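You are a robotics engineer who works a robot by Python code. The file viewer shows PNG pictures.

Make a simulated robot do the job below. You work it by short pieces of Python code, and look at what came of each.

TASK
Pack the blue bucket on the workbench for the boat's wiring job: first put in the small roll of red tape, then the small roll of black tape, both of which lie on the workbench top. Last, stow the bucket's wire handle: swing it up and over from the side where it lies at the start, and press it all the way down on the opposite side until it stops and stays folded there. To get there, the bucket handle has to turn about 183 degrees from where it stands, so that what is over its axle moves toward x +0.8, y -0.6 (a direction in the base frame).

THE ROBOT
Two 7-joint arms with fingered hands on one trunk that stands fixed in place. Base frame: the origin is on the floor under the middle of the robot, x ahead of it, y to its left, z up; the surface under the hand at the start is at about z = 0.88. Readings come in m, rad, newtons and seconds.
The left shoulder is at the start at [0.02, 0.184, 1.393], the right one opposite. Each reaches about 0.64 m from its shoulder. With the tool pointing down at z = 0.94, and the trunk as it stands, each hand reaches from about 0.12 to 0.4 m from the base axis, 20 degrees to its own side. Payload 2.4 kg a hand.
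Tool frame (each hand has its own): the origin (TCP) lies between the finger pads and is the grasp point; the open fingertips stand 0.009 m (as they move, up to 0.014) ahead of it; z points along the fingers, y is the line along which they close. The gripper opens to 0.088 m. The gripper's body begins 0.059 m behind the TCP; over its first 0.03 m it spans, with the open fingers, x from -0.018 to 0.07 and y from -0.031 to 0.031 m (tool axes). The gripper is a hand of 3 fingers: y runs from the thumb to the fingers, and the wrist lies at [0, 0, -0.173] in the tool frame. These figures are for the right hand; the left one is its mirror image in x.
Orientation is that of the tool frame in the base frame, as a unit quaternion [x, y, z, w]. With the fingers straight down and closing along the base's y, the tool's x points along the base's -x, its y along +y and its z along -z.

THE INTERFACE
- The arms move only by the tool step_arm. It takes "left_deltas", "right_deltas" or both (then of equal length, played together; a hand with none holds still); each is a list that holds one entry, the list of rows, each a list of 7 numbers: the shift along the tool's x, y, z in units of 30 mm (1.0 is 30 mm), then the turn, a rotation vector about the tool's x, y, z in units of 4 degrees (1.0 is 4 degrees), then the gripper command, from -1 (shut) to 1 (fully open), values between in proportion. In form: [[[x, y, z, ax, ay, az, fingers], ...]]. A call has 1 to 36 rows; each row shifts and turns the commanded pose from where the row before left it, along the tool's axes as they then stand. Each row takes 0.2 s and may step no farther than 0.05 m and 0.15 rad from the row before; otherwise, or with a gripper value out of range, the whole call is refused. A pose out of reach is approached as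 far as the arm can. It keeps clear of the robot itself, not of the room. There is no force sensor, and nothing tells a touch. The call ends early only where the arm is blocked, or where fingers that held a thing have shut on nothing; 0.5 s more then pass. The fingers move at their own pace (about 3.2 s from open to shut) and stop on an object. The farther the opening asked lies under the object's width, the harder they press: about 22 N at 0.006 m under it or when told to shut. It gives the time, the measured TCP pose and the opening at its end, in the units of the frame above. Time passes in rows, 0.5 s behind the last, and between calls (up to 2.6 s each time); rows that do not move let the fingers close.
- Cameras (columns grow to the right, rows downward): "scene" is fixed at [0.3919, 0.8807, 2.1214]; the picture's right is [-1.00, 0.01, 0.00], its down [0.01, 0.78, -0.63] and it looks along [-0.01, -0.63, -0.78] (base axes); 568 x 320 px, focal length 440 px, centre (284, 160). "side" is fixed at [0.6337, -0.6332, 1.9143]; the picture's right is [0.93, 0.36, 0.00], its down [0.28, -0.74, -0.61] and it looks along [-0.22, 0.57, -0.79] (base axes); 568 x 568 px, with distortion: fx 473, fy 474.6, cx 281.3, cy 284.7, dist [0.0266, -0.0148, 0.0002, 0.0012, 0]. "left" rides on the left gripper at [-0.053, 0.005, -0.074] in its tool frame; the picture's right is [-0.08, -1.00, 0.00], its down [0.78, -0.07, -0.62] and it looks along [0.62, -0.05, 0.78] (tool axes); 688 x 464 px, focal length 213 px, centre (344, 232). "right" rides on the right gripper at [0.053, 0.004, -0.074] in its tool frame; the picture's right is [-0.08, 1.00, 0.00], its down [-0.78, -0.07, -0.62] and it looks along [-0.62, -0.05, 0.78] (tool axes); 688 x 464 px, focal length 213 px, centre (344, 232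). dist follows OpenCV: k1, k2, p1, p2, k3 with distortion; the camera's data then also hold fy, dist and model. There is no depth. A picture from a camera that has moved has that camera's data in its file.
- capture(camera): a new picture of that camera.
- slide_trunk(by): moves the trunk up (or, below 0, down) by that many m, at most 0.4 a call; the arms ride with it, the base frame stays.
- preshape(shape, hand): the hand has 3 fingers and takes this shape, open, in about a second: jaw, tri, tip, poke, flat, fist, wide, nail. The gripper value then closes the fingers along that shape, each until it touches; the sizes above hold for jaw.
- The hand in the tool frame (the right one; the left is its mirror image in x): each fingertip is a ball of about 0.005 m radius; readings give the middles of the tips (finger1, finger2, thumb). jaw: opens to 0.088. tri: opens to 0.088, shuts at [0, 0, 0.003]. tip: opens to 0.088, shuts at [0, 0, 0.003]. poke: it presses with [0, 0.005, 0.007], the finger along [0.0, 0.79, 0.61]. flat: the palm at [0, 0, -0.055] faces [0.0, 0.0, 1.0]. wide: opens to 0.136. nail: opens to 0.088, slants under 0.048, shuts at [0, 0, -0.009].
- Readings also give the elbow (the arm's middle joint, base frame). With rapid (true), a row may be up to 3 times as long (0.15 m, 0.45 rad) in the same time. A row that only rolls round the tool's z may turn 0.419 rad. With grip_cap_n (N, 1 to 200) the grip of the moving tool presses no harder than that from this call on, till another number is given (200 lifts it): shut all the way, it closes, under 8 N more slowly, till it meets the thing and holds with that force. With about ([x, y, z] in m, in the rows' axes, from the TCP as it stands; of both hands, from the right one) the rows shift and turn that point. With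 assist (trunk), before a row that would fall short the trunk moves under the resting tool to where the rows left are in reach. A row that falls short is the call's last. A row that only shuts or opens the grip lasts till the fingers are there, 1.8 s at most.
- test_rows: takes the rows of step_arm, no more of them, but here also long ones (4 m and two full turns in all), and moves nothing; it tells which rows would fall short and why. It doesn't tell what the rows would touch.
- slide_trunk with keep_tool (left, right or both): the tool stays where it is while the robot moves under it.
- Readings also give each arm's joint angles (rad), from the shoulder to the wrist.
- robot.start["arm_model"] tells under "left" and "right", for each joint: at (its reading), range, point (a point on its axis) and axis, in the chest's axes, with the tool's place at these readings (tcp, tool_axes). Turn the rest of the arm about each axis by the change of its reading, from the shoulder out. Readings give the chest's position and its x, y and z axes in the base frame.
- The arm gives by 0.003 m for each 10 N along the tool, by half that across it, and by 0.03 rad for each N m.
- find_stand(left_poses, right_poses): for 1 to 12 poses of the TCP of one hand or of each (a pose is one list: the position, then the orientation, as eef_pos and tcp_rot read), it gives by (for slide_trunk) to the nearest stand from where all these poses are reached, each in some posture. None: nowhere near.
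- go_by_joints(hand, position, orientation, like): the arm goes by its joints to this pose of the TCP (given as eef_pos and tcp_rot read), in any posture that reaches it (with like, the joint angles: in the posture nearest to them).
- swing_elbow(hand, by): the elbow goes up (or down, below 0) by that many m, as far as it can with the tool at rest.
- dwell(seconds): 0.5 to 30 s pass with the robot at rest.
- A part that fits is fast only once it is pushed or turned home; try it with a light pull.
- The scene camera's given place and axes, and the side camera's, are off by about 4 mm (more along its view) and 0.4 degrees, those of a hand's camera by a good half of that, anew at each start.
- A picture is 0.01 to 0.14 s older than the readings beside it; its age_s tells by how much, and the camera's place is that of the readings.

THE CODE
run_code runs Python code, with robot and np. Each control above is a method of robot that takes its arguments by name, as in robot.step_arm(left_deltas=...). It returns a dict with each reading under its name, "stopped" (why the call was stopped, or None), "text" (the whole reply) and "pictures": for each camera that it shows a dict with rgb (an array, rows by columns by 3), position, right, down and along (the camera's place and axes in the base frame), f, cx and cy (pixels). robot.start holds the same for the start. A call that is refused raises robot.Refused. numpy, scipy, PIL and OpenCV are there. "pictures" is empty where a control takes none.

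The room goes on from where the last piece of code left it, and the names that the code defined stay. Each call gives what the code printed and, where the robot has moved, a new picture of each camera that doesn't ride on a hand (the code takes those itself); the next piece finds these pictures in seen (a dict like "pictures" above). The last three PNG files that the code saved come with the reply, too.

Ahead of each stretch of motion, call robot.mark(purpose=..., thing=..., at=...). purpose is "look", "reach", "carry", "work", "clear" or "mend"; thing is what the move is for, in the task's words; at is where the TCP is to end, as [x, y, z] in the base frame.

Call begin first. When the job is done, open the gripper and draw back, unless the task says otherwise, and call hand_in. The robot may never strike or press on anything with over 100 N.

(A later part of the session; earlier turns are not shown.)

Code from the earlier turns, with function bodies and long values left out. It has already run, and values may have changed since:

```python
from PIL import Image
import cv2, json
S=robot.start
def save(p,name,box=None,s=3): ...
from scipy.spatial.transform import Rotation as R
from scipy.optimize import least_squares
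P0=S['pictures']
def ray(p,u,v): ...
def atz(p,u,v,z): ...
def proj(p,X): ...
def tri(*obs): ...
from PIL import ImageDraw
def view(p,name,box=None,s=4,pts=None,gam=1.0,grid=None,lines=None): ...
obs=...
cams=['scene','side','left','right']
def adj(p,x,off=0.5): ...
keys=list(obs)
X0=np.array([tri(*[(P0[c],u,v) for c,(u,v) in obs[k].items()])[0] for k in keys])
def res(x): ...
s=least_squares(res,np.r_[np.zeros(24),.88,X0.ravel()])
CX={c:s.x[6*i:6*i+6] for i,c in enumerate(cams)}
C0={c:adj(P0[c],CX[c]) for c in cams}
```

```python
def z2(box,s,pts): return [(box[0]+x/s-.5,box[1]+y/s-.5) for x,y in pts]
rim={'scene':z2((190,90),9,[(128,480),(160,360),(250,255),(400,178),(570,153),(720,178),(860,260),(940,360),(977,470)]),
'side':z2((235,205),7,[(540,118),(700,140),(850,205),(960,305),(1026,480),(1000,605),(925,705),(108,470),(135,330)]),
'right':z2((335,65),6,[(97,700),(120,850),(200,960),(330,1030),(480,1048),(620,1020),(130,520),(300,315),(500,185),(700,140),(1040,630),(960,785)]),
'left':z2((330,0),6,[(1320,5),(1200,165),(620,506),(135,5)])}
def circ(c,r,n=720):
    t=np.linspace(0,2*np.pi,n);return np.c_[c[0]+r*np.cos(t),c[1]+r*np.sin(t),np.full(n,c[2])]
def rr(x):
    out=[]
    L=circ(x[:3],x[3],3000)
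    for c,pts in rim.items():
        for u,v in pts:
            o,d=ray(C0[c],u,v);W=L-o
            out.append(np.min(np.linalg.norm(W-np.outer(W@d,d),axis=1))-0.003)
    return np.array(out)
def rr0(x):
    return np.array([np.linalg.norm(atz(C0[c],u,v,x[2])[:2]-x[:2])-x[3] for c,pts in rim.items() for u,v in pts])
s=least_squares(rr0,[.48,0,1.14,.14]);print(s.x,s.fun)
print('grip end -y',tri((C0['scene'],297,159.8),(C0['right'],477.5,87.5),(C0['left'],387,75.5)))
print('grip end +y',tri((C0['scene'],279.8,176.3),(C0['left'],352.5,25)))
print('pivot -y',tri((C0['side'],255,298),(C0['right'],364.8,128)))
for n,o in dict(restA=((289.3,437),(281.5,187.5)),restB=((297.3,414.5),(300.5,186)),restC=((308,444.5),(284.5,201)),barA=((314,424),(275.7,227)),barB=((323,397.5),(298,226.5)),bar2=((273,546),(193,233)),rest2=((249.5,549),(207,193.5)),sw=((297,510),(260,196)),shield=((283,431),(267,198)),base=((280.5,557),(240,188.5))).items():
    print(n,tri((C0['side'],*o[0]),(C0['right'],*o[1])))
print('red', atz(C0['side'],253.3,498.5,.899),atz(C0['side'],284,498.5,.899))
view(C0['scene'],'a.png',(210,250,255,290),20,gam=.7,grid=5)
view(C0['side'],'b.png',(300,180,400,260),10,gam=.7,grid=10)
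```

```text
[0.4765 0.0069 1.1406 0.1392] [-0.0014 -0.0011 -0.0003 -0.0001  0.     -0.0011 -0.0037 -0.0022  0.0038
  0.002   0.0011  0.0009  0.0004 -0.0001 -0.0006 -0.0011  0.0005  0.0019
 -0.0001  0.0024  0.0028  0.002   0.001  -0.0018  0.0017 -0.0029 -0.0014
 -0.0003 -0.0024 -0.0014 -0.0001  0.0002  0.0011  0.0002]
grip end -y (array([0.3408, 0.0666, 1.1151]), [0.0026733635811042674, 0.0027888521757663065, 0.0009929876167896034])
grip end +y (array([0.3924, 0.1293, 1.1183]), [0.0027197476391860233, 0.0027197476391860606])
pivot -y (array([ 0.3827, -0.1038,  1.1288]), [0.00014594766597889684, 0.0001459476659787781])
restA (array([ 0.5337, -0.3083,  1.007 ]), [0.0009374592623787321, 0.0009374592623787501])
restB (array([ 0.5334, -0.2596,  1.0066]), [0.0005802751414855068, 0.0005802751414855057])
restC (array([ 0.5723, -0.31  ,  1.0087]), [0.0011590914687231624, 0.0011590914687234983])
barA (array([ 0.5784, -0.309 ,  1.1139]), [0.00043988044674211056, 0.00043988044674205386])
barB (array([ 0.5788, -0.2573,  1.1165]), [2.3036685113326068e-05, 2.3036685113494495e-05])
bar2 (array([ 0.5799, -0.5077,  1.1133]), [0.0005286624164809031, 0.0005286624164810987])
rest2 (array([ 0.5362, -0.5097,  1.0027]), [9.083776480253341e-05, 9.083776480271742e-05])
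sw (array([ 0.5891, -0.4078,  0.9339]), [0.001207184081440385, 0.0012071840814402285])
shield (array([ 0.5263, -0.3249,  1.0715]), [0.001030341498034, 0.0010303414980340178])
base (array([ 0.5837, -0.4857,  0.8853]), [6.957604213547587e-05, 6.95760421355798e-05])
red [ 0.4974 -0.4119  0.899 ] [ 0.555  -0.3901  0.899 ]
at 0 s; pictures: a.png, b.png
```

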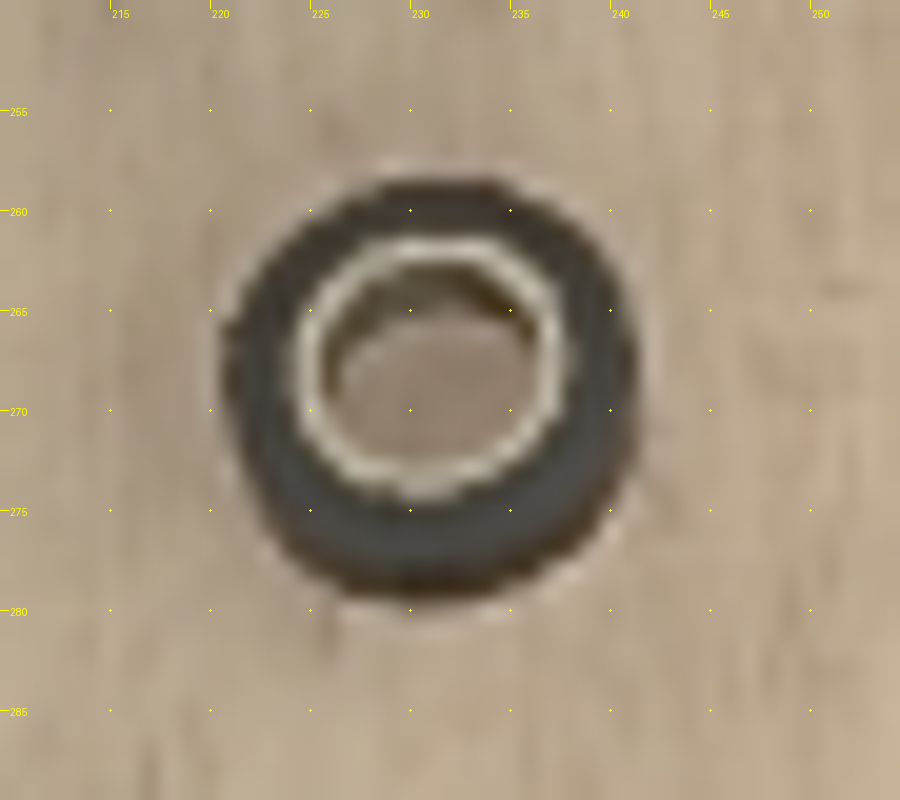

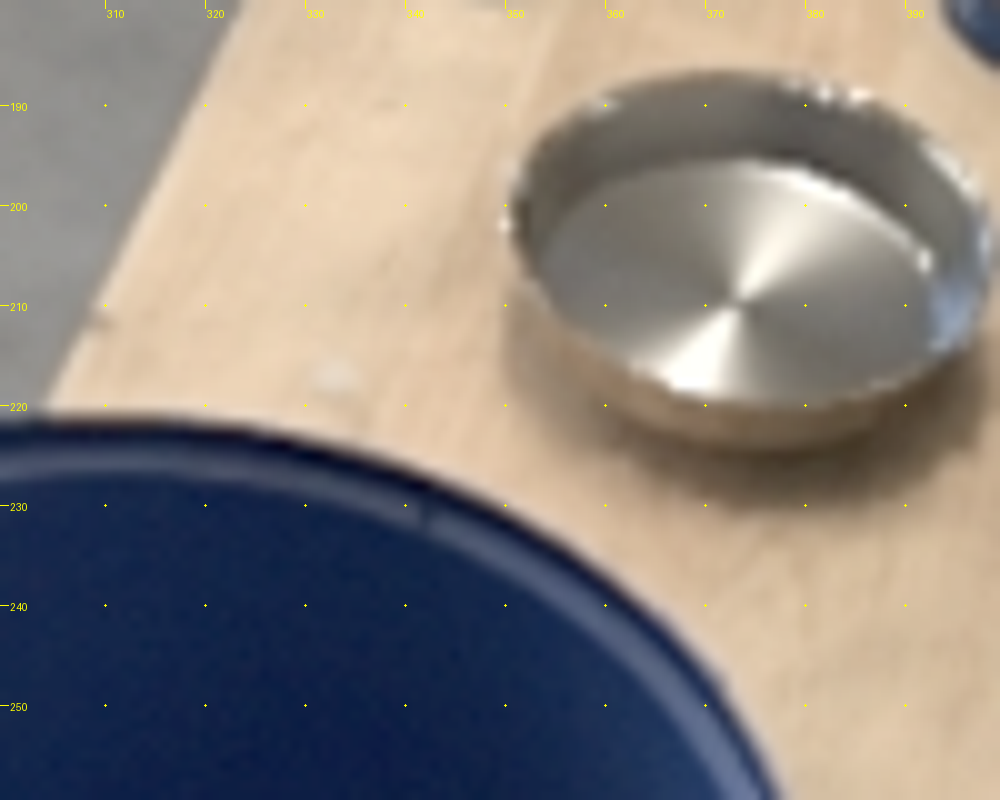

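```python
print('black',atz(C0['scene'],230.8,267.7,.899),atz(C0['scene'],220.5,267.7,.899),atz(C0['scene'],241.3,267.7,.899))
BC=np.array([.4765,.0069])
wire={'scene':z2((190,90),9,[(255,755),(320,793),(400,823),(480,838),(560,840),(640,833),(720,813),(785,788),(985,500),(978,560)]),
'right':z2((335,65),6,[(183,380),(230,318),(300,245),(400,180),(500,130),(600,105),(700,101),(780,113),(850,135)]),
'left':z2((330,0),6,[(100,10),(135,135),(365,460),(440,497),(520,518),(600,524),(700,515),(800,487),(900,437)]),
'side':z2((235,205),7,[(107,390),(93,470),(97,550),(115,610),(140,655)])}
for z in (1.117,1.122):
  for c,pts in wire.items():
    o=[]
    for u,v in pts:
        d=atz(C0[c],u,v,z)[:2]-BC;o.append((int(np.degrees(np.arctan2(d[1],d[0]))%360),round(np.linalg.norm(d)*1000,1)))
    print(z,c,[(a,float(b)) for a,b in o])
AM=S['arm_model']
def fk(h,q,cz=1.3933):
    m=AM[h];Rm=np.eye(3);t=np.zeros(3);pts=[];axs=[]
    for i in range(7):
        p=np.array(m['point'][i]);a=np.array(m['axis'][i]);a=a/np.linalg.norm(a)
        pts.append(Rm@p+t);axs.append(Rm@a)
        Ri=R.from_rotvec(a*(q[i]-m['at'][i])).as_matrix()
        t=t+Rm@(p-Ri@p);Rm=Rm@Ri
    off=np.array([0.0007,0.0002,cz])
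    return Rm@np.array(m['tcp'])+t+off,Rm@np.array(m['tool_axes']).T,np.array(pts)+off,np.array(axs)
pts=np.vstack([fk(h,S[h+'_joint angles'])[2] for h in('left','right')])
view(C0['side'],'a.png',(0,0,320,240),4.5,pts=pts,gam=.6,grid=20)
view(C0['scene'],'b.png',(270,0,490,160),6,pts=pts,gam=.6,grid=20)
print([( (p-C0['side']['position'])@C0['side']['along']) for p in pts[7:]])
```

```text
black [0.5397 0.3038 0.899 ] [0.5704 0.3033 0.899 ] [0.5083 0.3044 0.899 ]
1.117 scene [(50, 141.5), (60, 142.0), (72, 142.9), (82, 143.6), (92, 143.9), (102, 145.1), (113, 145.9), (122, 147.0), (177, 146.2), (167, 146.2)]
1.117 right [(230, 142.5), (222, 143.1), (212, 144.4), (201, 143.9), (191, 145.2), (182, 145.4), (172, 145.2), (164, 145.1), (156, 145.5)]
1.117 left [(113, 145.6), (122, 145.8), (158, 146.5), (167, 146.1), (177, 145.9), (186, 146.0), (196, 147.2), (207, 148.7), (217, 149.5)]
1.117 side [(184, 149.1), (196, 146.2), (209, 145.1), (218, 144.2), (226, 142.9)]
1.122 scene [(51, 143.9), (61, 144.9), (73, 146.2), (83, 147.1), (92, 147.5), (102, 148.7), (112, 149.3), (121, 150.2), (176, 146.1), (165, 146.8)]
1.122 right [(229, 143.5), (222, 144.1), (213, 145.4), (202, 144.9), (192, 145.9), (183, 145.9), (173, 145.4), (165, 145.0), (158, 145.1)]
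1.122 left [(113, 145.8), (122, 146.2), (158, 146.7), (167, 146.2), (176, 145.7), (185, 145.6), (196, 146.4), (206, 147.6), (216, 148.1)]
1.122 side [(185, 147.5), (198, 145.6), (211, 145.3), (220, 145.1), (227, 144.3)]
[np.float64(0.8349728729486563), np.float64(0.7996026425316919), np.float64(0.7396507941091591), np.float64(0.6064197520079763), np.float64(0.5869930384263555), np.float64(0.5944548030206536), np.float64(0.6377561016581037)]
at 0 s; pictures: a.png, b.png
```

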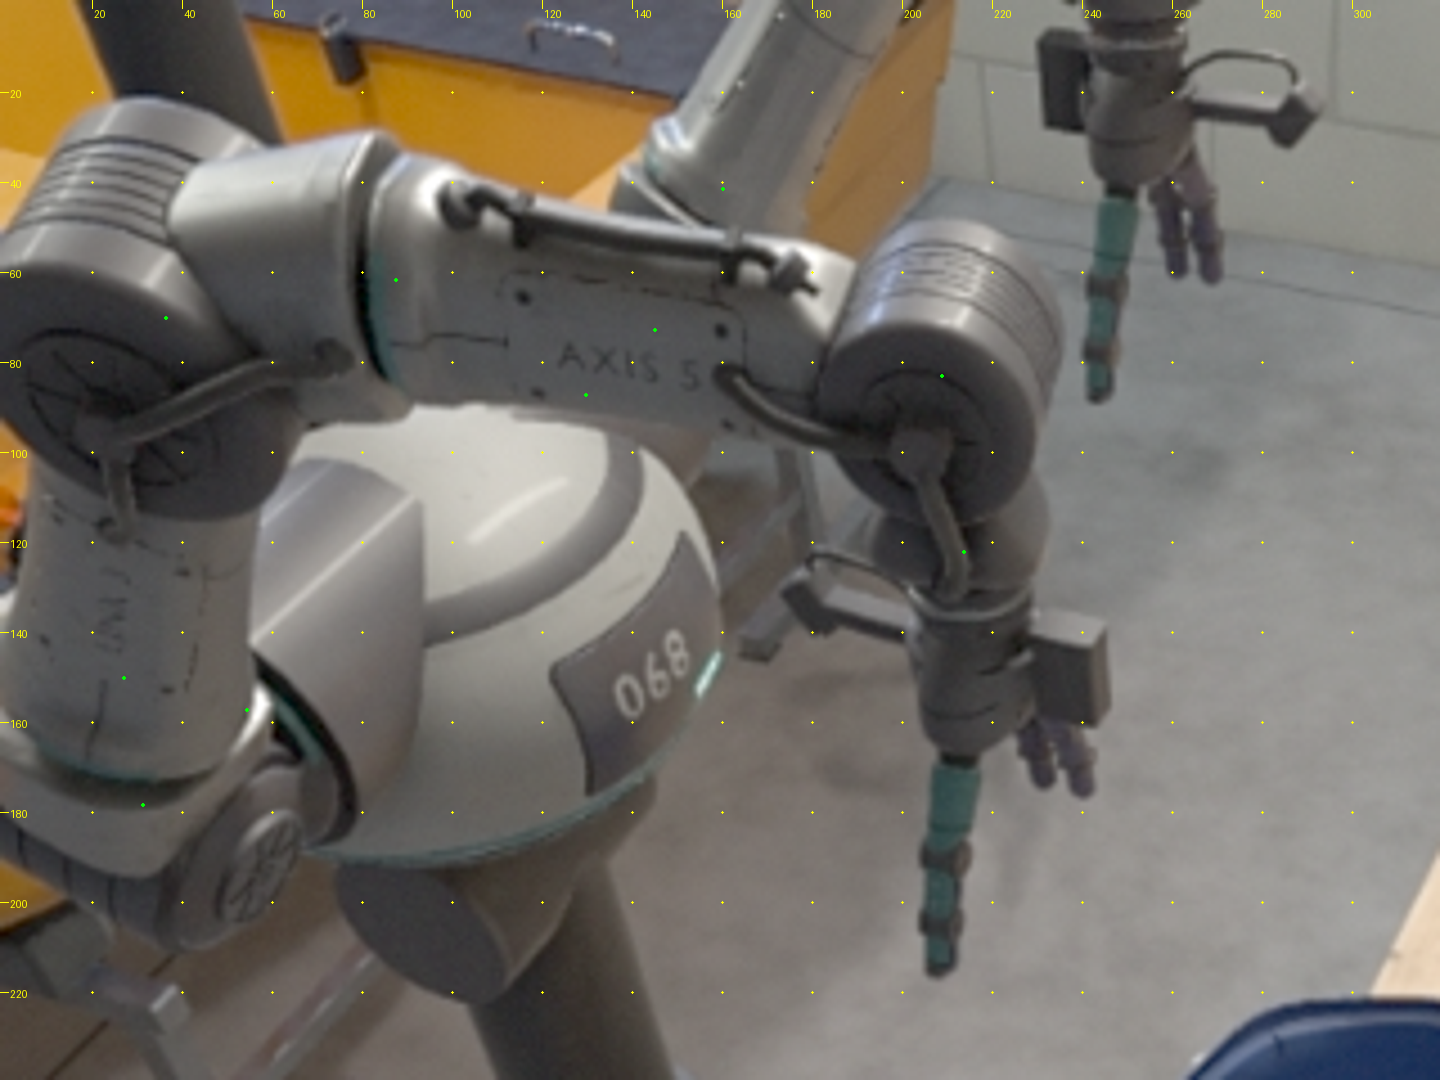

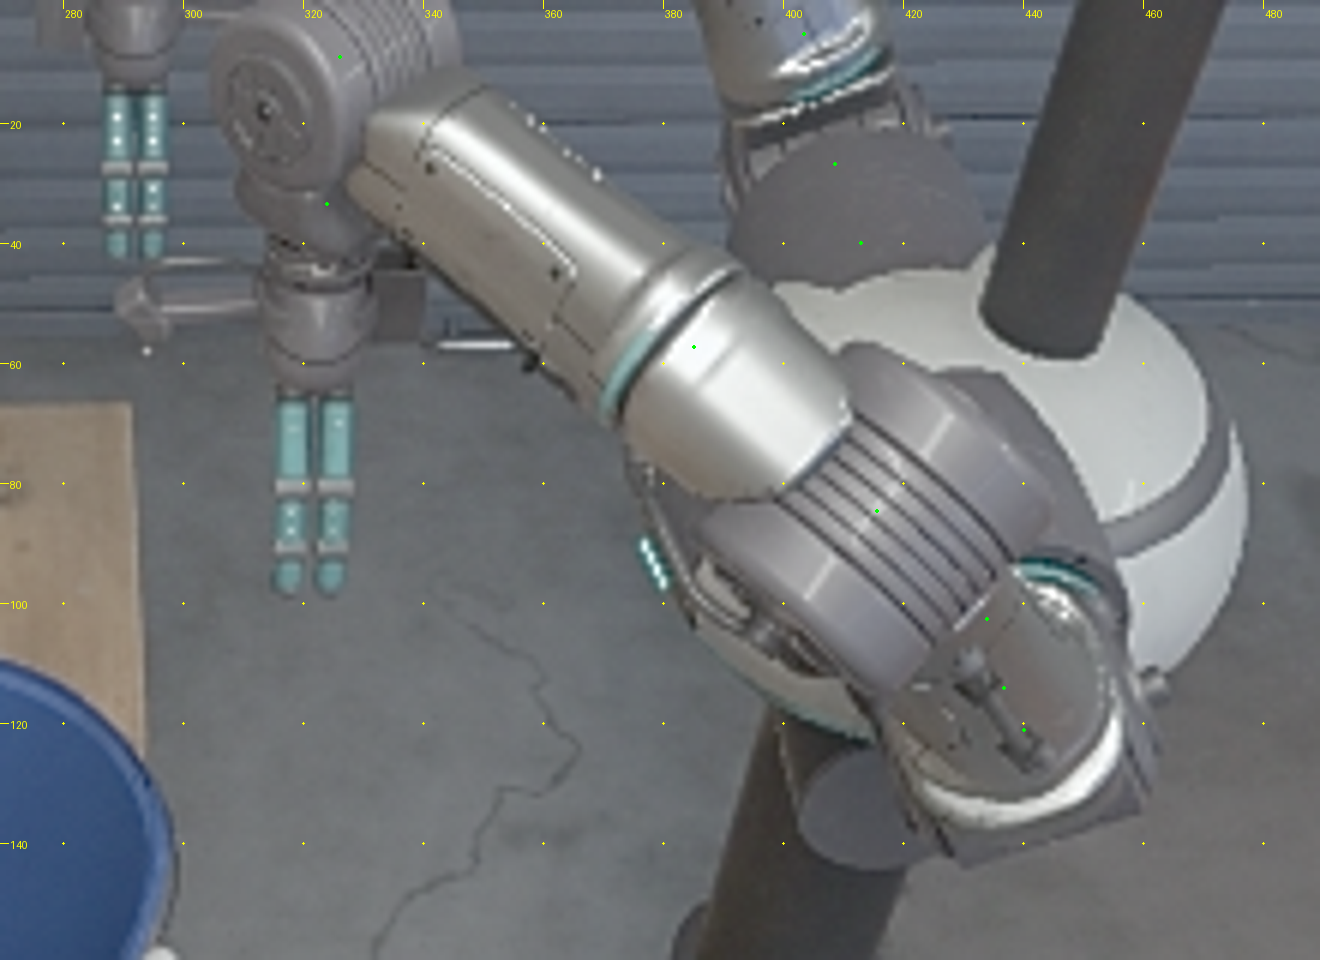

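```python
from scipy.spatial.transform import Slerp, RotationSpline
from scipy.interpolate import CubicSpline, PchipInterpolator
D=np.radians
def ori(h,T,H,roll=0):
    # tilt T from straight down toward heading H, camera on the upper side; roll about tool z
    T,H=D(T),D(H)
    z=np.array([np.sin(T)*np.cos(H),np.sin(T)*np.sin(H),-np.cos(T)])
    x=np.array([np.cos(T)*np.cos(H),np.cos(T)*np.sin(H),np.sin(T)])*(1 if h=='right' else -1)
    return R.from_matrix(np.c_[x,np.cross(z,x),z])*R.from_rotvec([0,0,D(roll)])
ST=S
def pose(h,st=None):
    st=st or ST
    return np.array(st[h+'_eef_pos']),R.from_quat(st[h+'_tcp_rot'])
def rows_from(p0,r0,path):
    out=[]
    for p,r,g in path:
        d=r0.inv().apply(p-p0);w=(r0.inv()*r).as_rotvec()
        out.append([*map(float,d/.03),*map(float,w/D(4)),float(g)]);p0,r0=p,r
    return out
def ease(n,a=.25):
    t=(np.arange(n)+.5)/n;v=np.minimum(1,np.minimum(t,1-t)/a);return np.cumsum(v)/v.sum()
def line(p0,r0,p1,r1,n,g,g0=None):
    sl=Slerp([0,1],R.concatenate([r0,r1]));g0=g if g0 is None else g0
    return [(p0+(p1-p0)*s,sl(min(s,1)),g0+(g-g0)*min(s,1)) for s in ease(n)]
def chk(rows):
    a=np.array(rows);return round(np.linalg.norm(a[:,:3],axis=1).max()*.03,4),round(np.linalg.norm(a[:,3:6],axis=1).max()*D(4),3)
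def ik(h,p,r,q0,cz=1.3933,w=.01):
    rg=np.array(AM[h]['range'])
    def f(q):
        P,M,pts,_=fk(h,q,cz)
        return np.r_[(P-p)*10,R.from_matrix(M@r.as_matrix().T).as_rotvec(),w*(q-q0)]
    s=least_squares(f,np.clip(q0,rg[:,0]+1e-3,rg[:,1]-1e-3),bounds=(rg[:,0],rg[:,1]))
    return s.x,np.linalg.norm(s.fun[:3])/10,np.linalg.norm(s.fun[3:6])
for e in (0.035,.2,.3,.5,.7,.9,1.1):
    q=np.array(AM['right']['at']);q[3]=e;pp=fk('right',q)[2];print(e,np.linalg.norm(pp[5]-pp[1]))
RED=np.array([.5255,-.4013,.8817]);BLK=np.array([.5397,.3038,.8817])
for T in (28,32,36,40):
    rR=ori('right',T,-22);rL=ori('left',T-4,13)
    pR=RED+[0,0,.012]-.007*rR.apply([0,0,1]);pL=BLK+[0,0,.012]-.007*rL.apply([0,0,1])
    print(T,robot.find_stand(left_poses=[[*pL,*rL.as_quat()]],right_poses=[[*pR,*rR.as_quat()]])['text'])
```

```text
0.035 0.46087338552941237
0.2 0.46295429087381595
0.3 0.46268519839038236
0.5 0.45868662373326285
0.7 0.4501124742756557
0.9 0.43704885828534695
1.1 0.4196270392480676
28 by: None
32 by: None
36 by: None
40 by: -0.3
at 0 s; pictures: scene, side
```

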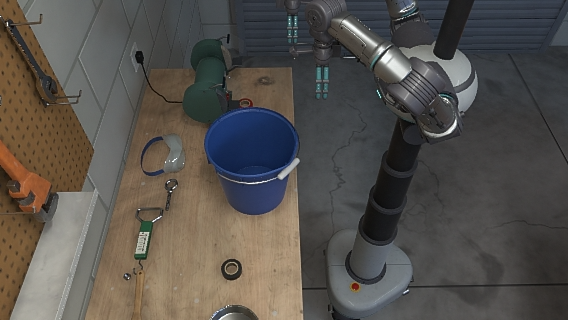

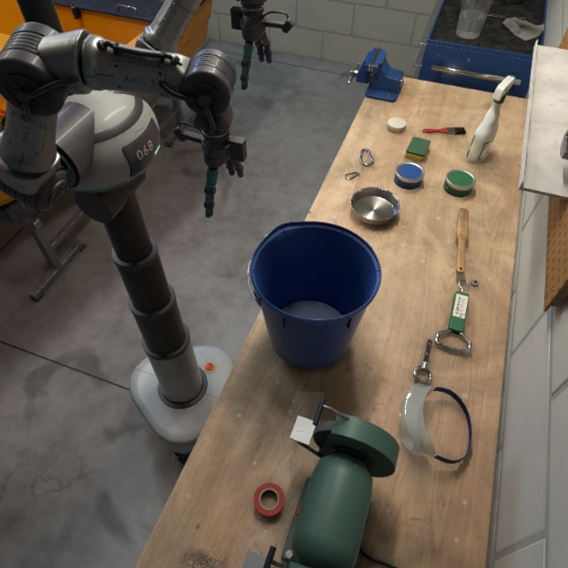

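```python
DZ=.33
rR=ori('right',41,-22);rL=ori('left',36,13)
Z=np.array([0,0,1.])
pR=RED+[0,0,.0125]-.007*rR.apply(Z);pL=BLK+[0,0,.012]-.007*rL.apply(Z)
preR=pR-.06*rR.apply(Z);preL=pL-.06*rL.apply(Z)
pathR=line(*pose('right'),preR+DZ*Z,rR,30,1);pathL=line(*pose('left'),preL+DZ*Z,rL,30,1)
rowsR=rows_from(*pose('right'),pathR+line(preR+DZ*Z,rR,pR+DZ*Z,rR,6,1));rowsL=rows_from(*pose('left'),pathL+line(preL+DZ*Z,rL,pL+DZ*Z,rL,6,1))
print(preR,preL,chk(rowsR),chk(rowsL))
t=robot.test_rows(left_deltas=[rowsL],right_deltas=[rowsR]);print(t)
for h,path in(('right',pathR),('left',pathL)):
    q=np.array(ST[h+'_joint angles'])
    for i,(p,r,g) in enumerate(path):
        q,e1,e2=ik(h,p,r,q)
        if i%4==1:print(h,i,p,q,round(e1,4),round(e2,3),fk(h,q)[2][3])
```

```text
[ 0.4847 -0.3848  0.9448] [0.5013 0.2949 0.9479] (np.float64(0.0144), np.float64(0.123)) (np.float64(0.0146), np.float64(0.029))
{'stopped': None, 'text': 'right hand would fall short: row 22, 23, 24, 25, 26, 27, 28, 32, 34, 35 (row 22: joint 7 at its end (1 is at the shoulder); short by 0.004 m and 0.035 rad; another posture of the arm reaches the last pose; with assist the robot looks for a place from which the rows are in reach)\nleft fingertips at the last pose, as now bent (base frame): [[0.534, 0.352, 1.231], [0.521, 0.349, 1.222], [0.55, 0.254, 1.226]]\nright fingertips at the last pose, as now bent (base frame): [[0.511, -0.448, 1.232], [0.5, -0.444, 1.222], [0.542, -0.354, 1.228]]', 'right hand would fall short': 'row 22, 23, 24, 25, 26, 27, 28, 32, 34, 35 (row 22: joint 7 at its end (1 is at the shoulder); short by 0.004 m and 0.035 rad; another posture of the arm reaches the last pose; with assist the robot looks for a place from which the rows are in reach)', 'left fingertips at the last pose, as now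 bent (base frame)': [[0.534, 0.352, 1.231], [0.521, 0.349, 1.222], [0.55, 0.254, 1.226]], 'right fingertips at the last pose, as now bent (base frame)': [[0.511, -0.448, 1.232], [0.5, -0.444, 1.222], [0.542, -0.354, 1.228]], 'pictures': {}}
right 1 [ 0.3532 -0.1352  1.4248] [ 2.7329  0.0531  0.2935  1.3327 -0.1745 -1.4358 -1.3258] 0.0 0.0 [ 0.1384 -0.1893  1.6032]
right 5 [ 0.3658 -0.1591  1.4104] [ 2.6686  0.0794  0.3007  1.3093 -0.3074 -1.4339 -1.5605] 0.0 0.0 [ 0.1515 -0.1954  1.595 ]
right 9 [ 0.3886 -0.2025  1.3844] [ 2.5886  0.1328  0.3018  1.3315 -0.5513 -1.348  -1.9658] 0.0 0.0 [ 0.1667 -0.2081  1.5831]
right 13 [ 0.4123 -0.2473  1.3574] [ 2.541   0.2113  0.2797  1.4196 -0.813  -1.1657 -2.3411] 0.0 0.0 [ 0.1741 -0.2273  1.5736]
right 17 [ 0.4359 -0.2922  1.3305] [ 2.5022  0.3201  0.2265  1.5098 -1.0893 -0.9274 -2.687 ] 0.0 0.0 [ 0.1774 -0.2538  1.5621]
right 21 [ 0.4595 -0.337   1.3035] [ 2.3987  0.6137  0.3599  1.5363 -1.5631 -0.8321 -3.002 ] 0.0004 0.016 [ 0.1743 -0.3144  1.525 ]
right 25 [ 0.4784 -0.3729  1.282 ] [ 2.35    0.2619 -0.2692  1.5203 -1.5716 -0.0417 -3.002 ] 0.0024 0.094 [ 0.2012 -0.2528  1.5368]
right 29 [ 0.4847 -0.3848  1.2748] [ 2.1741  0.0798 -0.6026  1.3461 -1.8962  0.3792 -2.5219] 0.0 0.0 [ 0.228  -0.218   1.5105]
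left 1 [0.2998 0.1335 1.4748] [ 2.6356  0.4797  1.0525  1.4435  2.4463  1.7749 -0.7597] 0.0 0.0 [0.1396 0.2746 1.5821]
left 5 [0.3191 0.149  1.456 ] [ 2.6124  0.53    1.0145  1.498   2.3565  1.6867 -0.7719] 0.0 0.0 [0.1421 0.2861 1.5745]
left 9 [0.3541 0.177  1.4218] [ 2.561   0.6086  0.9429  1.5674  2.194   1.5239 -0.7825] 0.0 0.0 [0.1475 0.3038 1.5594]
left 13 [0.3903 0.206  1.3864] [ 2.4916  0.6715  0.8688  1.5967  2.028   1.3492 -0.7798] 0.0 0.0 [0.1547 0.3176 1.5424]
left 17 [0.4265 0.235  1.351 ] [ 2.4006  0.7127  0.8012  1.5774  1.8692  1.1662 -0.7638] 0.0 0.0 [0.1643 0.3266 1.5239]
left 21 [0.4627 0.264  1.3156] [ 2.2822  0.7279  0.7475  1.5022  1.7262  0.9743 -0.7355] 0.0 0.0 [0.1772 0.3303 1.5034]
left 25 [0.4917 0.2872 1.2873] [ 2.1635  0.7184  0.7199  1.394   1.6312  0.8159 -0.7071] 0.0 0.0 [0.1902 0.3289 1.4842]
left 29 [0.5013 0.2949 1.2779] [ 2.1183  0.7105  0.7146  1.3465  1.6054  0.7627 -0.6981] 0.0 0.0 [0.1951 0.3274 1.4769]
at 0 s; pictures: scene, side
```

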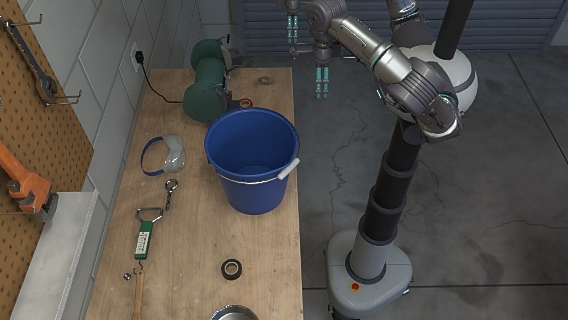

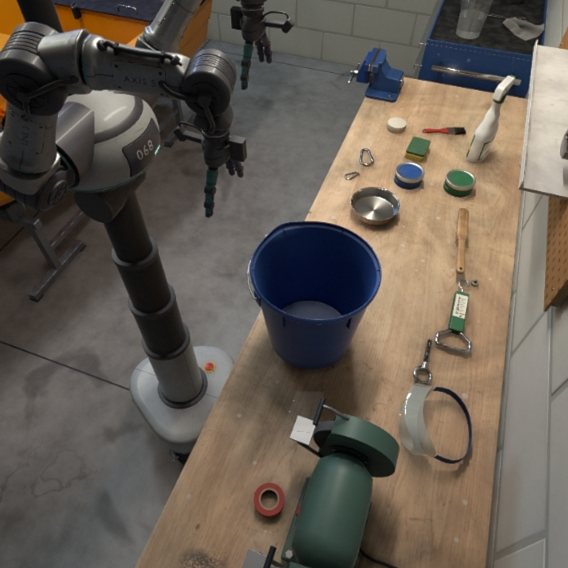

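```python
def wpath(h,W,n,a=.25,ts=None):
    # W rows: x,y,z,T,H,roll,g
    W=np.array(W,float)
    if ts is None:
        d=np.maximum(np.linalg.norm(np.diff(W[:,:3],axis=0),axis=1)/.03,np.linalg.norm(np.diff(W[:,3:6],axis=0),axis=1)/8)
        ts=np.r_[0,np.cumsum(d)]
    ts=np.array(ts,float)/ts[-1]
    f=PchipInterpolator(ts,W)
    return [(w[:3],ori(h,*w[3:6]),float(np.clip(w[6],-1,1))) for w in f(np.minimum(ease(n,a),1))]
def sim(h,path,cz=None,q=None,every=4):
    cz=cz or ST['chest position'][2]
    q=np.array(ST[h+'_joint angles']) if q is None else q
    for i,(p,r,g) in enumerate(path):
        q,e1,e2=ik(h,p,r,q,cz)
        if i%every==every-1 or i==len(path)-1:print(h,i,p,q,round(e1,4),round(e2,3),fk(h,q,cz)[2][3])
    return q
pathR=wpath('right',[[*pose('right')[0],0,-22,-202,1],[*(preR+DZ*Z),41,-22,0,1]],30,a=.15)
rowsR=rows_from(*pose('right'),pathR+line(preR+DZ*Z,rR,pR+DZ*Z,rR,6,1));print(chk(rowsR))
print(robot.test_rows(left_deltas=[rowsL],right_deltas=[rowsR])['text'])
sim('right',pathR)
```

```text
(np.float64(0.0129), np.float64(0.141))
every row is in reach
left fingertips at the last pose, as now bent (base frame): [[0.534, 0.352, 1.231], [0.521, 0.349, 1.222], [0.55, 0.254, 1.226]]
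right fingertips at the last pose, as now bent (base frame): [[0.511, -0.448, 1.232], [0.5, -0.443, 1.222], [0.542, -0.354, 1.228]]
right 3 [ 0.3609 -0.1498  1.416 ] [ 2.7527  0.0327  0.2009  1.3864 -0.1354 -1.3386 -1.1248] 0.0 0.0 [ 0.1348 -0.1867  1.6052]
right 7 [ 0.3817 -0.1893  1.3923] [ 2.7432 -0.016   0.0027  1.4748 -0.0534 -1.1196 -0.7442] 0.0 0.0 [ 0.1372 -0.1802  1.6039]
right 11 [ 0.4025 -0.2289  1.3685] [ 2.686  -0.0581 -0.1767  1.5313  0.0734 -0.9047 -0.3766] 0.0 0.0 [ 0.1486 -0.1748  1.5969]
right 15 [ 0.4234 -0.2684  1.3447] [ 2.5906 -0.0693 -0.3251  1.5521  0.2436 -0.7059 -0.029 ] 0.0 0.0 [ 0.1667 -0.1759  1.5844]
right 19 [ 0.4442 -0.3079  1.321 ] [ 2.4746 -0.0331 -0.4277  1.5321  0.4488 -0.5308  0.2926] 0.0 0.0 [ 0.1872 -0.1871  1.567 ]
right 23 [ 0.4651 -0.3475  1.2972] [ 2.3535  0.0562 -0.4704  1.4642  0.6752 -0.3805  0.5829] 0.0 0.0 [ 0.2057 -0.2094  1.545 ]
right 27 [ 0.4824 -0.3804  1.2774] [ 2.2511  0.1697 -0.4517  1.3635  0.8686 -0.274   0.7963] 0.0 0.0 [ 0.217  -0.2358  1.5224]
right 29 [ 0.4847 -0.3848  1.2748] [ 2.2369  0.1871 -0.4451  1.3465  0.8942 -0.2613  0.8226] 0.0 0.0 [ 0.2181 -0.2397  1.519 ]
at 0 s; pictures: scene, side
```

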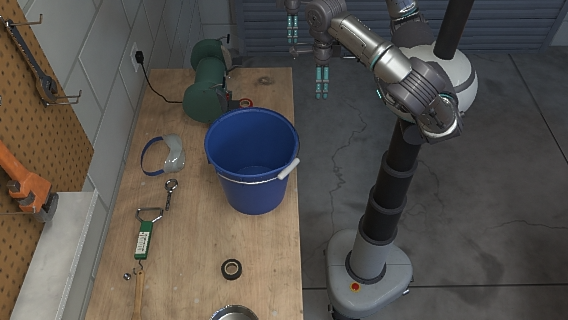

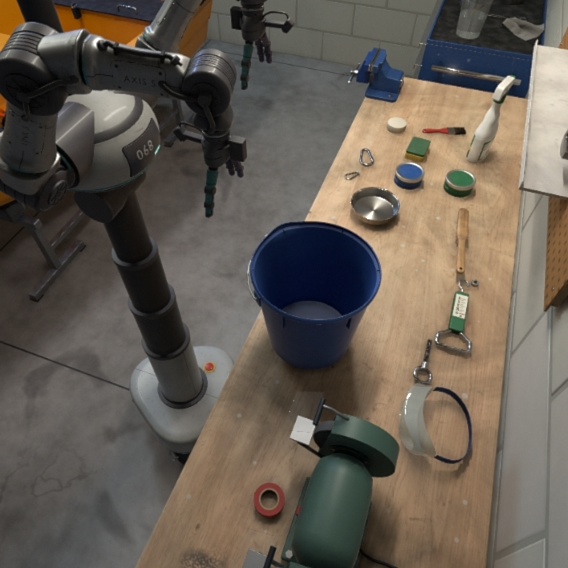

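```python
def go(left=None,right=None,**k):
    global ST
    a={}
    if left is not None:a['left_deltas']=[rows_from(*pose('left'),left)]
    if right is not None:a['right_deltas']=[rows_from(*pose('right'),right)]
    ST=robot.step_arm(**a,**k);print(ST['stopped'],'\n',ST['text']);return ST
def test(left=None,right=None):
    a={}
    if left is not None:a['left_deltas']=[rows_from(*pose('left'),left)]
    if right is not None:a['right_deltas']=[rows_from(*pose('right'),right)]
    print([chk(v[0]) for v in a.values()],robot.test_rows(**a)['text'])
def cap(c):
    r=robot.capture(camera=c);return r['pictures'][c]
robot.mark(purpose='reach',thing='small roll of red tape (right hand) and small roll of black tape (left hand)',at=[float(v) for v in pR])
go(pathL,pathR)
H1={c:cap(c) for c in('left','right')};S1=ST
view(H1['left'],'a.png',None,2);view(H1['right'],'b.png',None,2,gam=.7)
```

```text
None 
 time: 6.4
left_eef_pos: [0.5031, 0.2946, 1.2776]
left_tcp_rot: [-0.105, 0.945, 0.034, 0.307]
left_finger_gap: 0.0878
left_shape: jaw
left_fingertips: [[-0.0078, 0.0491, 0.0033], [0.0075, 0.0485, 0.0028], [0.0, -0.0497, 0.0031]]
left_joint angles: [2.108, 0.71, 0.73, 1.332, 1.611, 0.766, -0.716]
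left_elbow: [0.1945, 0.3295, 1.4749]
right_eef_pos: [0.4842, -0.3846, 1.2746]
right_tcp_rot: [0.919, -0.178, 0.345, 0.067]
right_finger_gap: 0.0879
right_shape: jaw
right_fingertips: [[0.0081, 0.0492, 0.004], [-0.0079, 0.0491, 0.0038], [-0.0003, -0.0502, 0.0026]]
right_joint angles: [2.248, 0.199, -0.426, 1.351, 0.841, -0.248, 0.857]
right_elbow: [0.217, -0.2428, 1.5218]
left joints allow a turn about the tool's z of: [2.269, -4.363]
right joints allow a turn about the tool's z of: [2.443, -5.411]
trunk travel left (down, up): [-0.606, 0.224]
chest position: [0.0008, -0.0, 1.3933]
chest axes: [[1.0, 0.0, -0.0002], [0.0, 1.0, 0.0001], [0.0002, -0.0001, 1.0]]
at 6 s; pictures: scene, side, a.png, b.png
```

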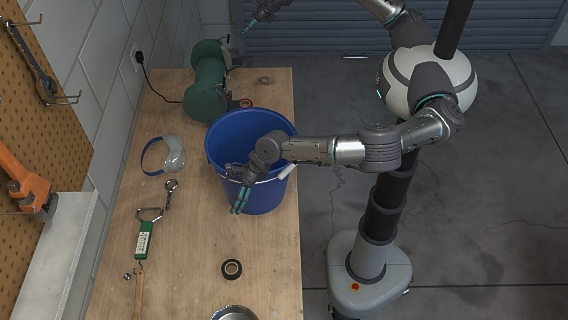

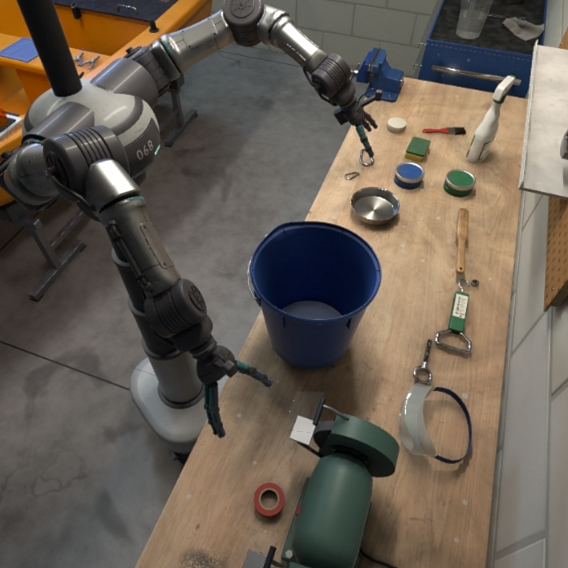

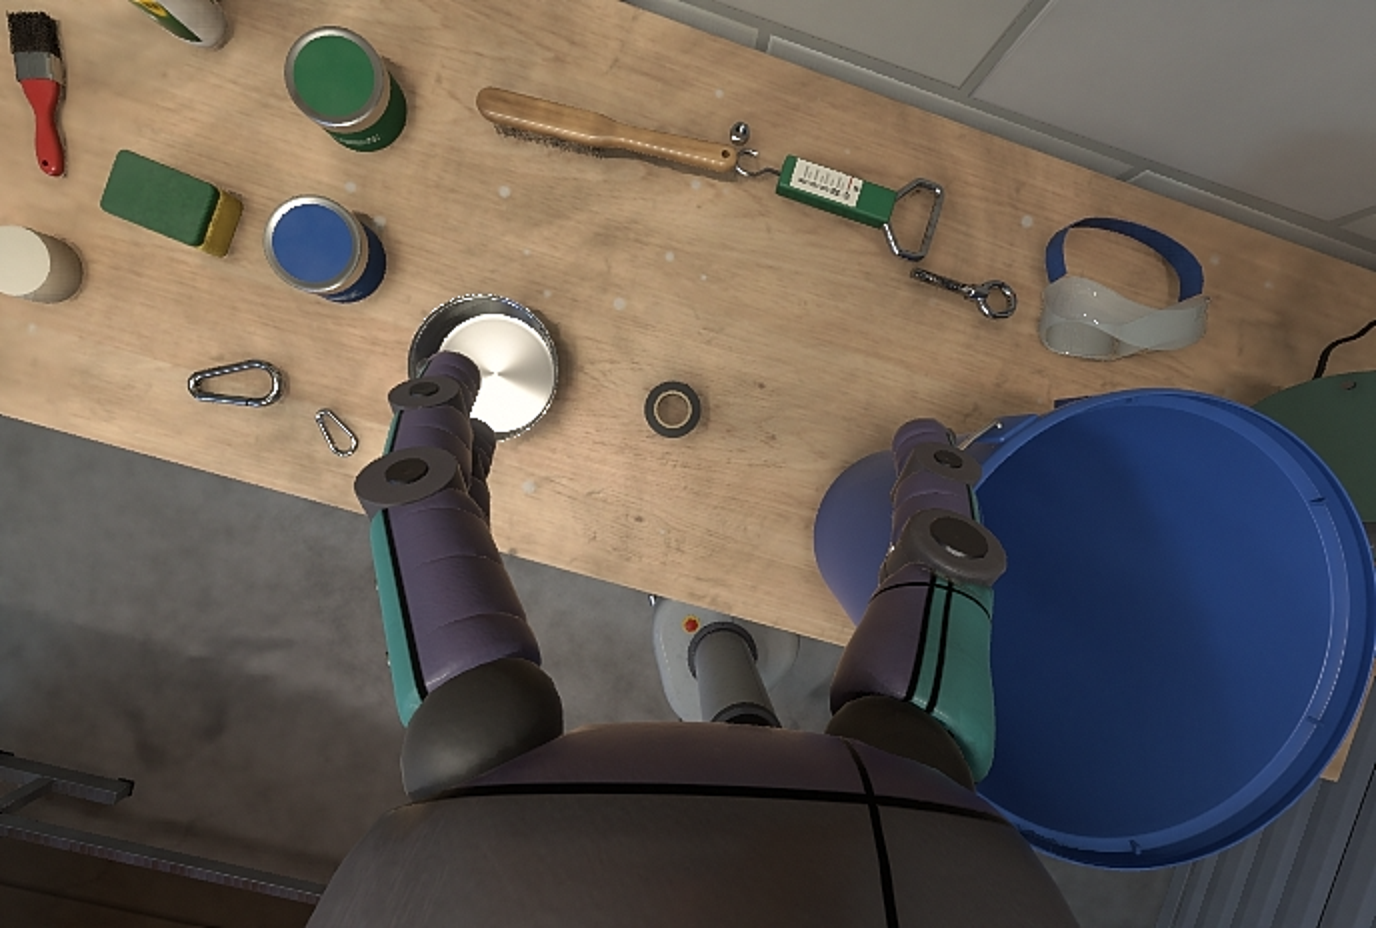

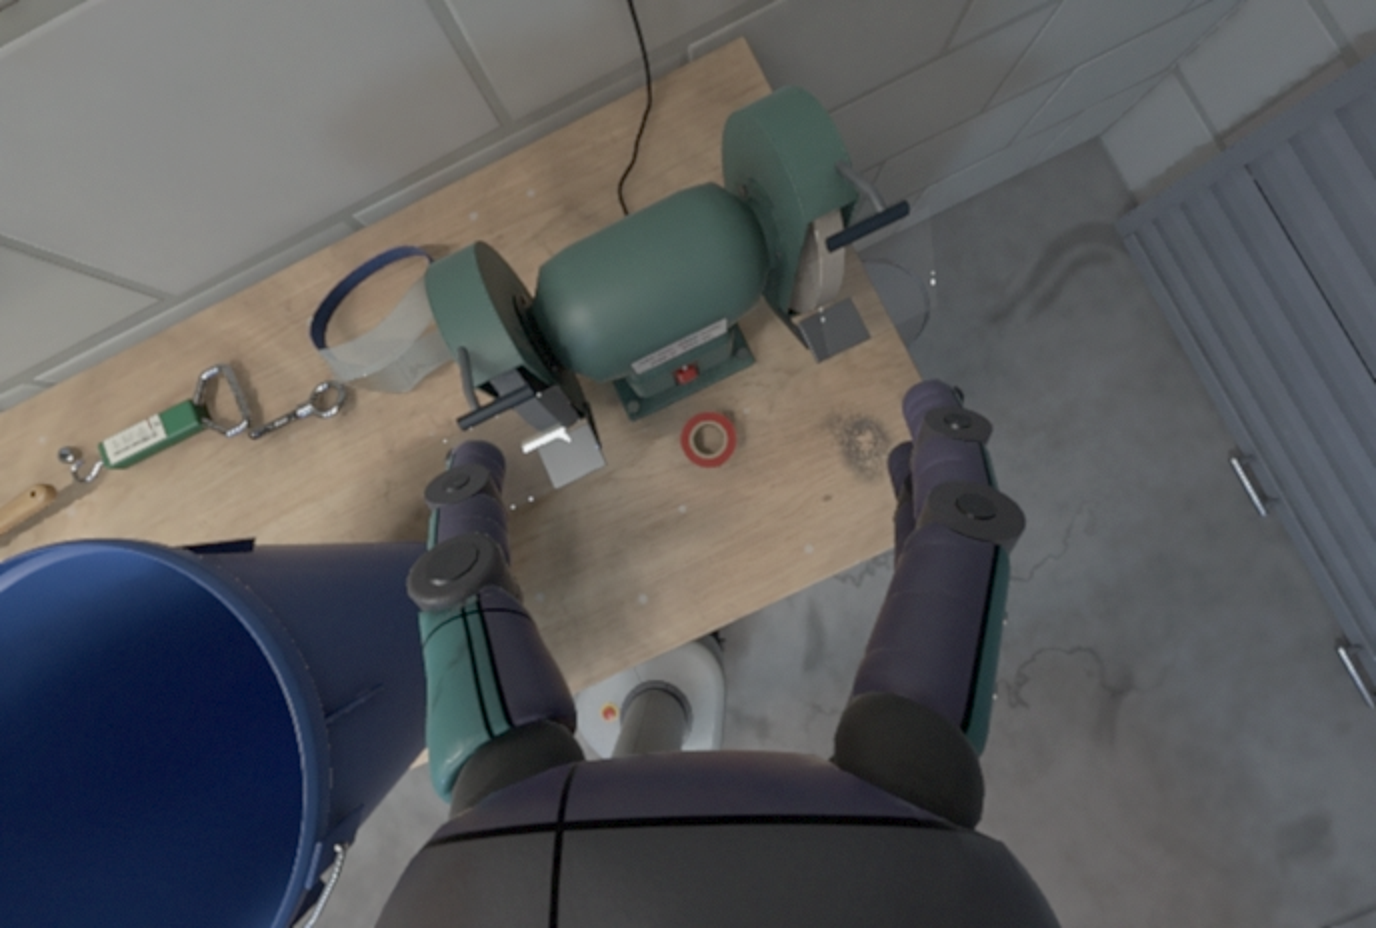

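```python
def hadj(h,p,st):
    r0=pose(h,S)[1];r=pose(h,st)[1];m=r*r0.inv()
    return adj(p,np.r_[m.apply(CX[h][:3]),m.apply(CX[h][3:])])
A1={h:hadj(h,H1[h],S1) for h in H1}
print(tri((A1['right'],265,249),(C0['side'],289,411)),tri((A1['right'],256,253),(C0['side'],293,400)))
print(atz(A1['right'],353.7,219.3,.899),atz(A1['left'],335.8,204.3,.899))
p,r=pose('right')
tp=p+r.apply([[0,-.056,.009],[.008,-.056,.009],[.018,.055,.009],[.07,0,-.06]]);print(tp)
view(A1['right'],'a.png',(210,100,490,300),5,gam=.8,grid=10,pts=np.c_[tp[:,:2],np.full(4,1.075)])
```

```text
(array([ 0.5223, -0.269 ,  1.0594]), [0.009940996801879091, 0.009940996801879045]) (array([ 0.5224, -0.2524,  1.065 ]), [0.005732081043616714, 0.005732081043616674])
[ 0.5215 -0.4006  0.899 ] [0.5397 0.3057 0.899 ]
[[ 0.5106 -0.3349  1.2678]
 [ 0.5162 -0.3371  1.2731]
 [ 0.4817 -0.4429  1.2797]
 [ 0.4965 -0.3895  1.3658]]
at 6 s; pictures: a.png
```

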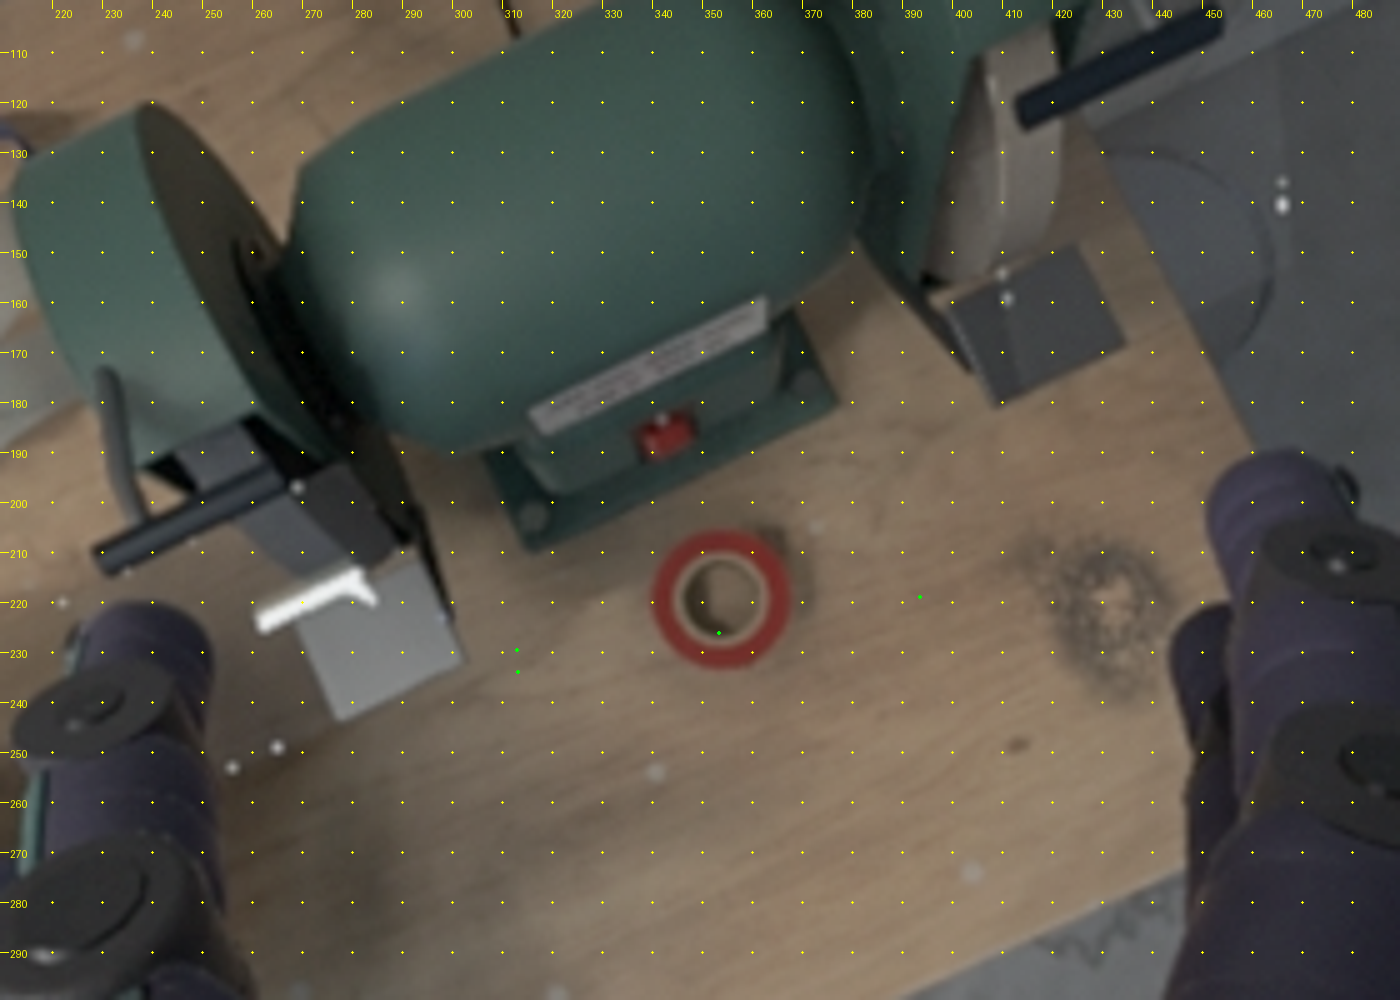

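```python
for z in (1.06,1.075,1.09):print(atz(A1['right'],413,178,z))
sh=np.array([[.578,-.325,1.115],[.523,-.325,1.07],[.523,-.241,1.07],[.578,-.241,1.115]])
def clahe(p):
    q=dict(p);g=cv2.createCLAHE(6,(16,16)).apply(p['rgb'][...,2]);q['rgb']=np.dstack([g]*3);return q
view(clahe(A1['right']),'a.png',(200,90,490,290),5,pts=np.vstack([sh,sh+[0,-.251,0],np.c_[tp[:,:2],np.full(4,1.075)]]))
view(clahe(C0['side']),'b.png',(220,370,380,568),5,pts=np.vstack([sh,sh+[0,-.251,0],np.c_[tp[:,:2],np.full(4,1.075)]]))
```

```text
[ 0.523  -0.4966  1.06  ]
[ 0.5207 -0.4911  1.075 ]
[ 0.5185 -0.4855  1.09  ]
at 6 s; pictures: a.png, b.png
```

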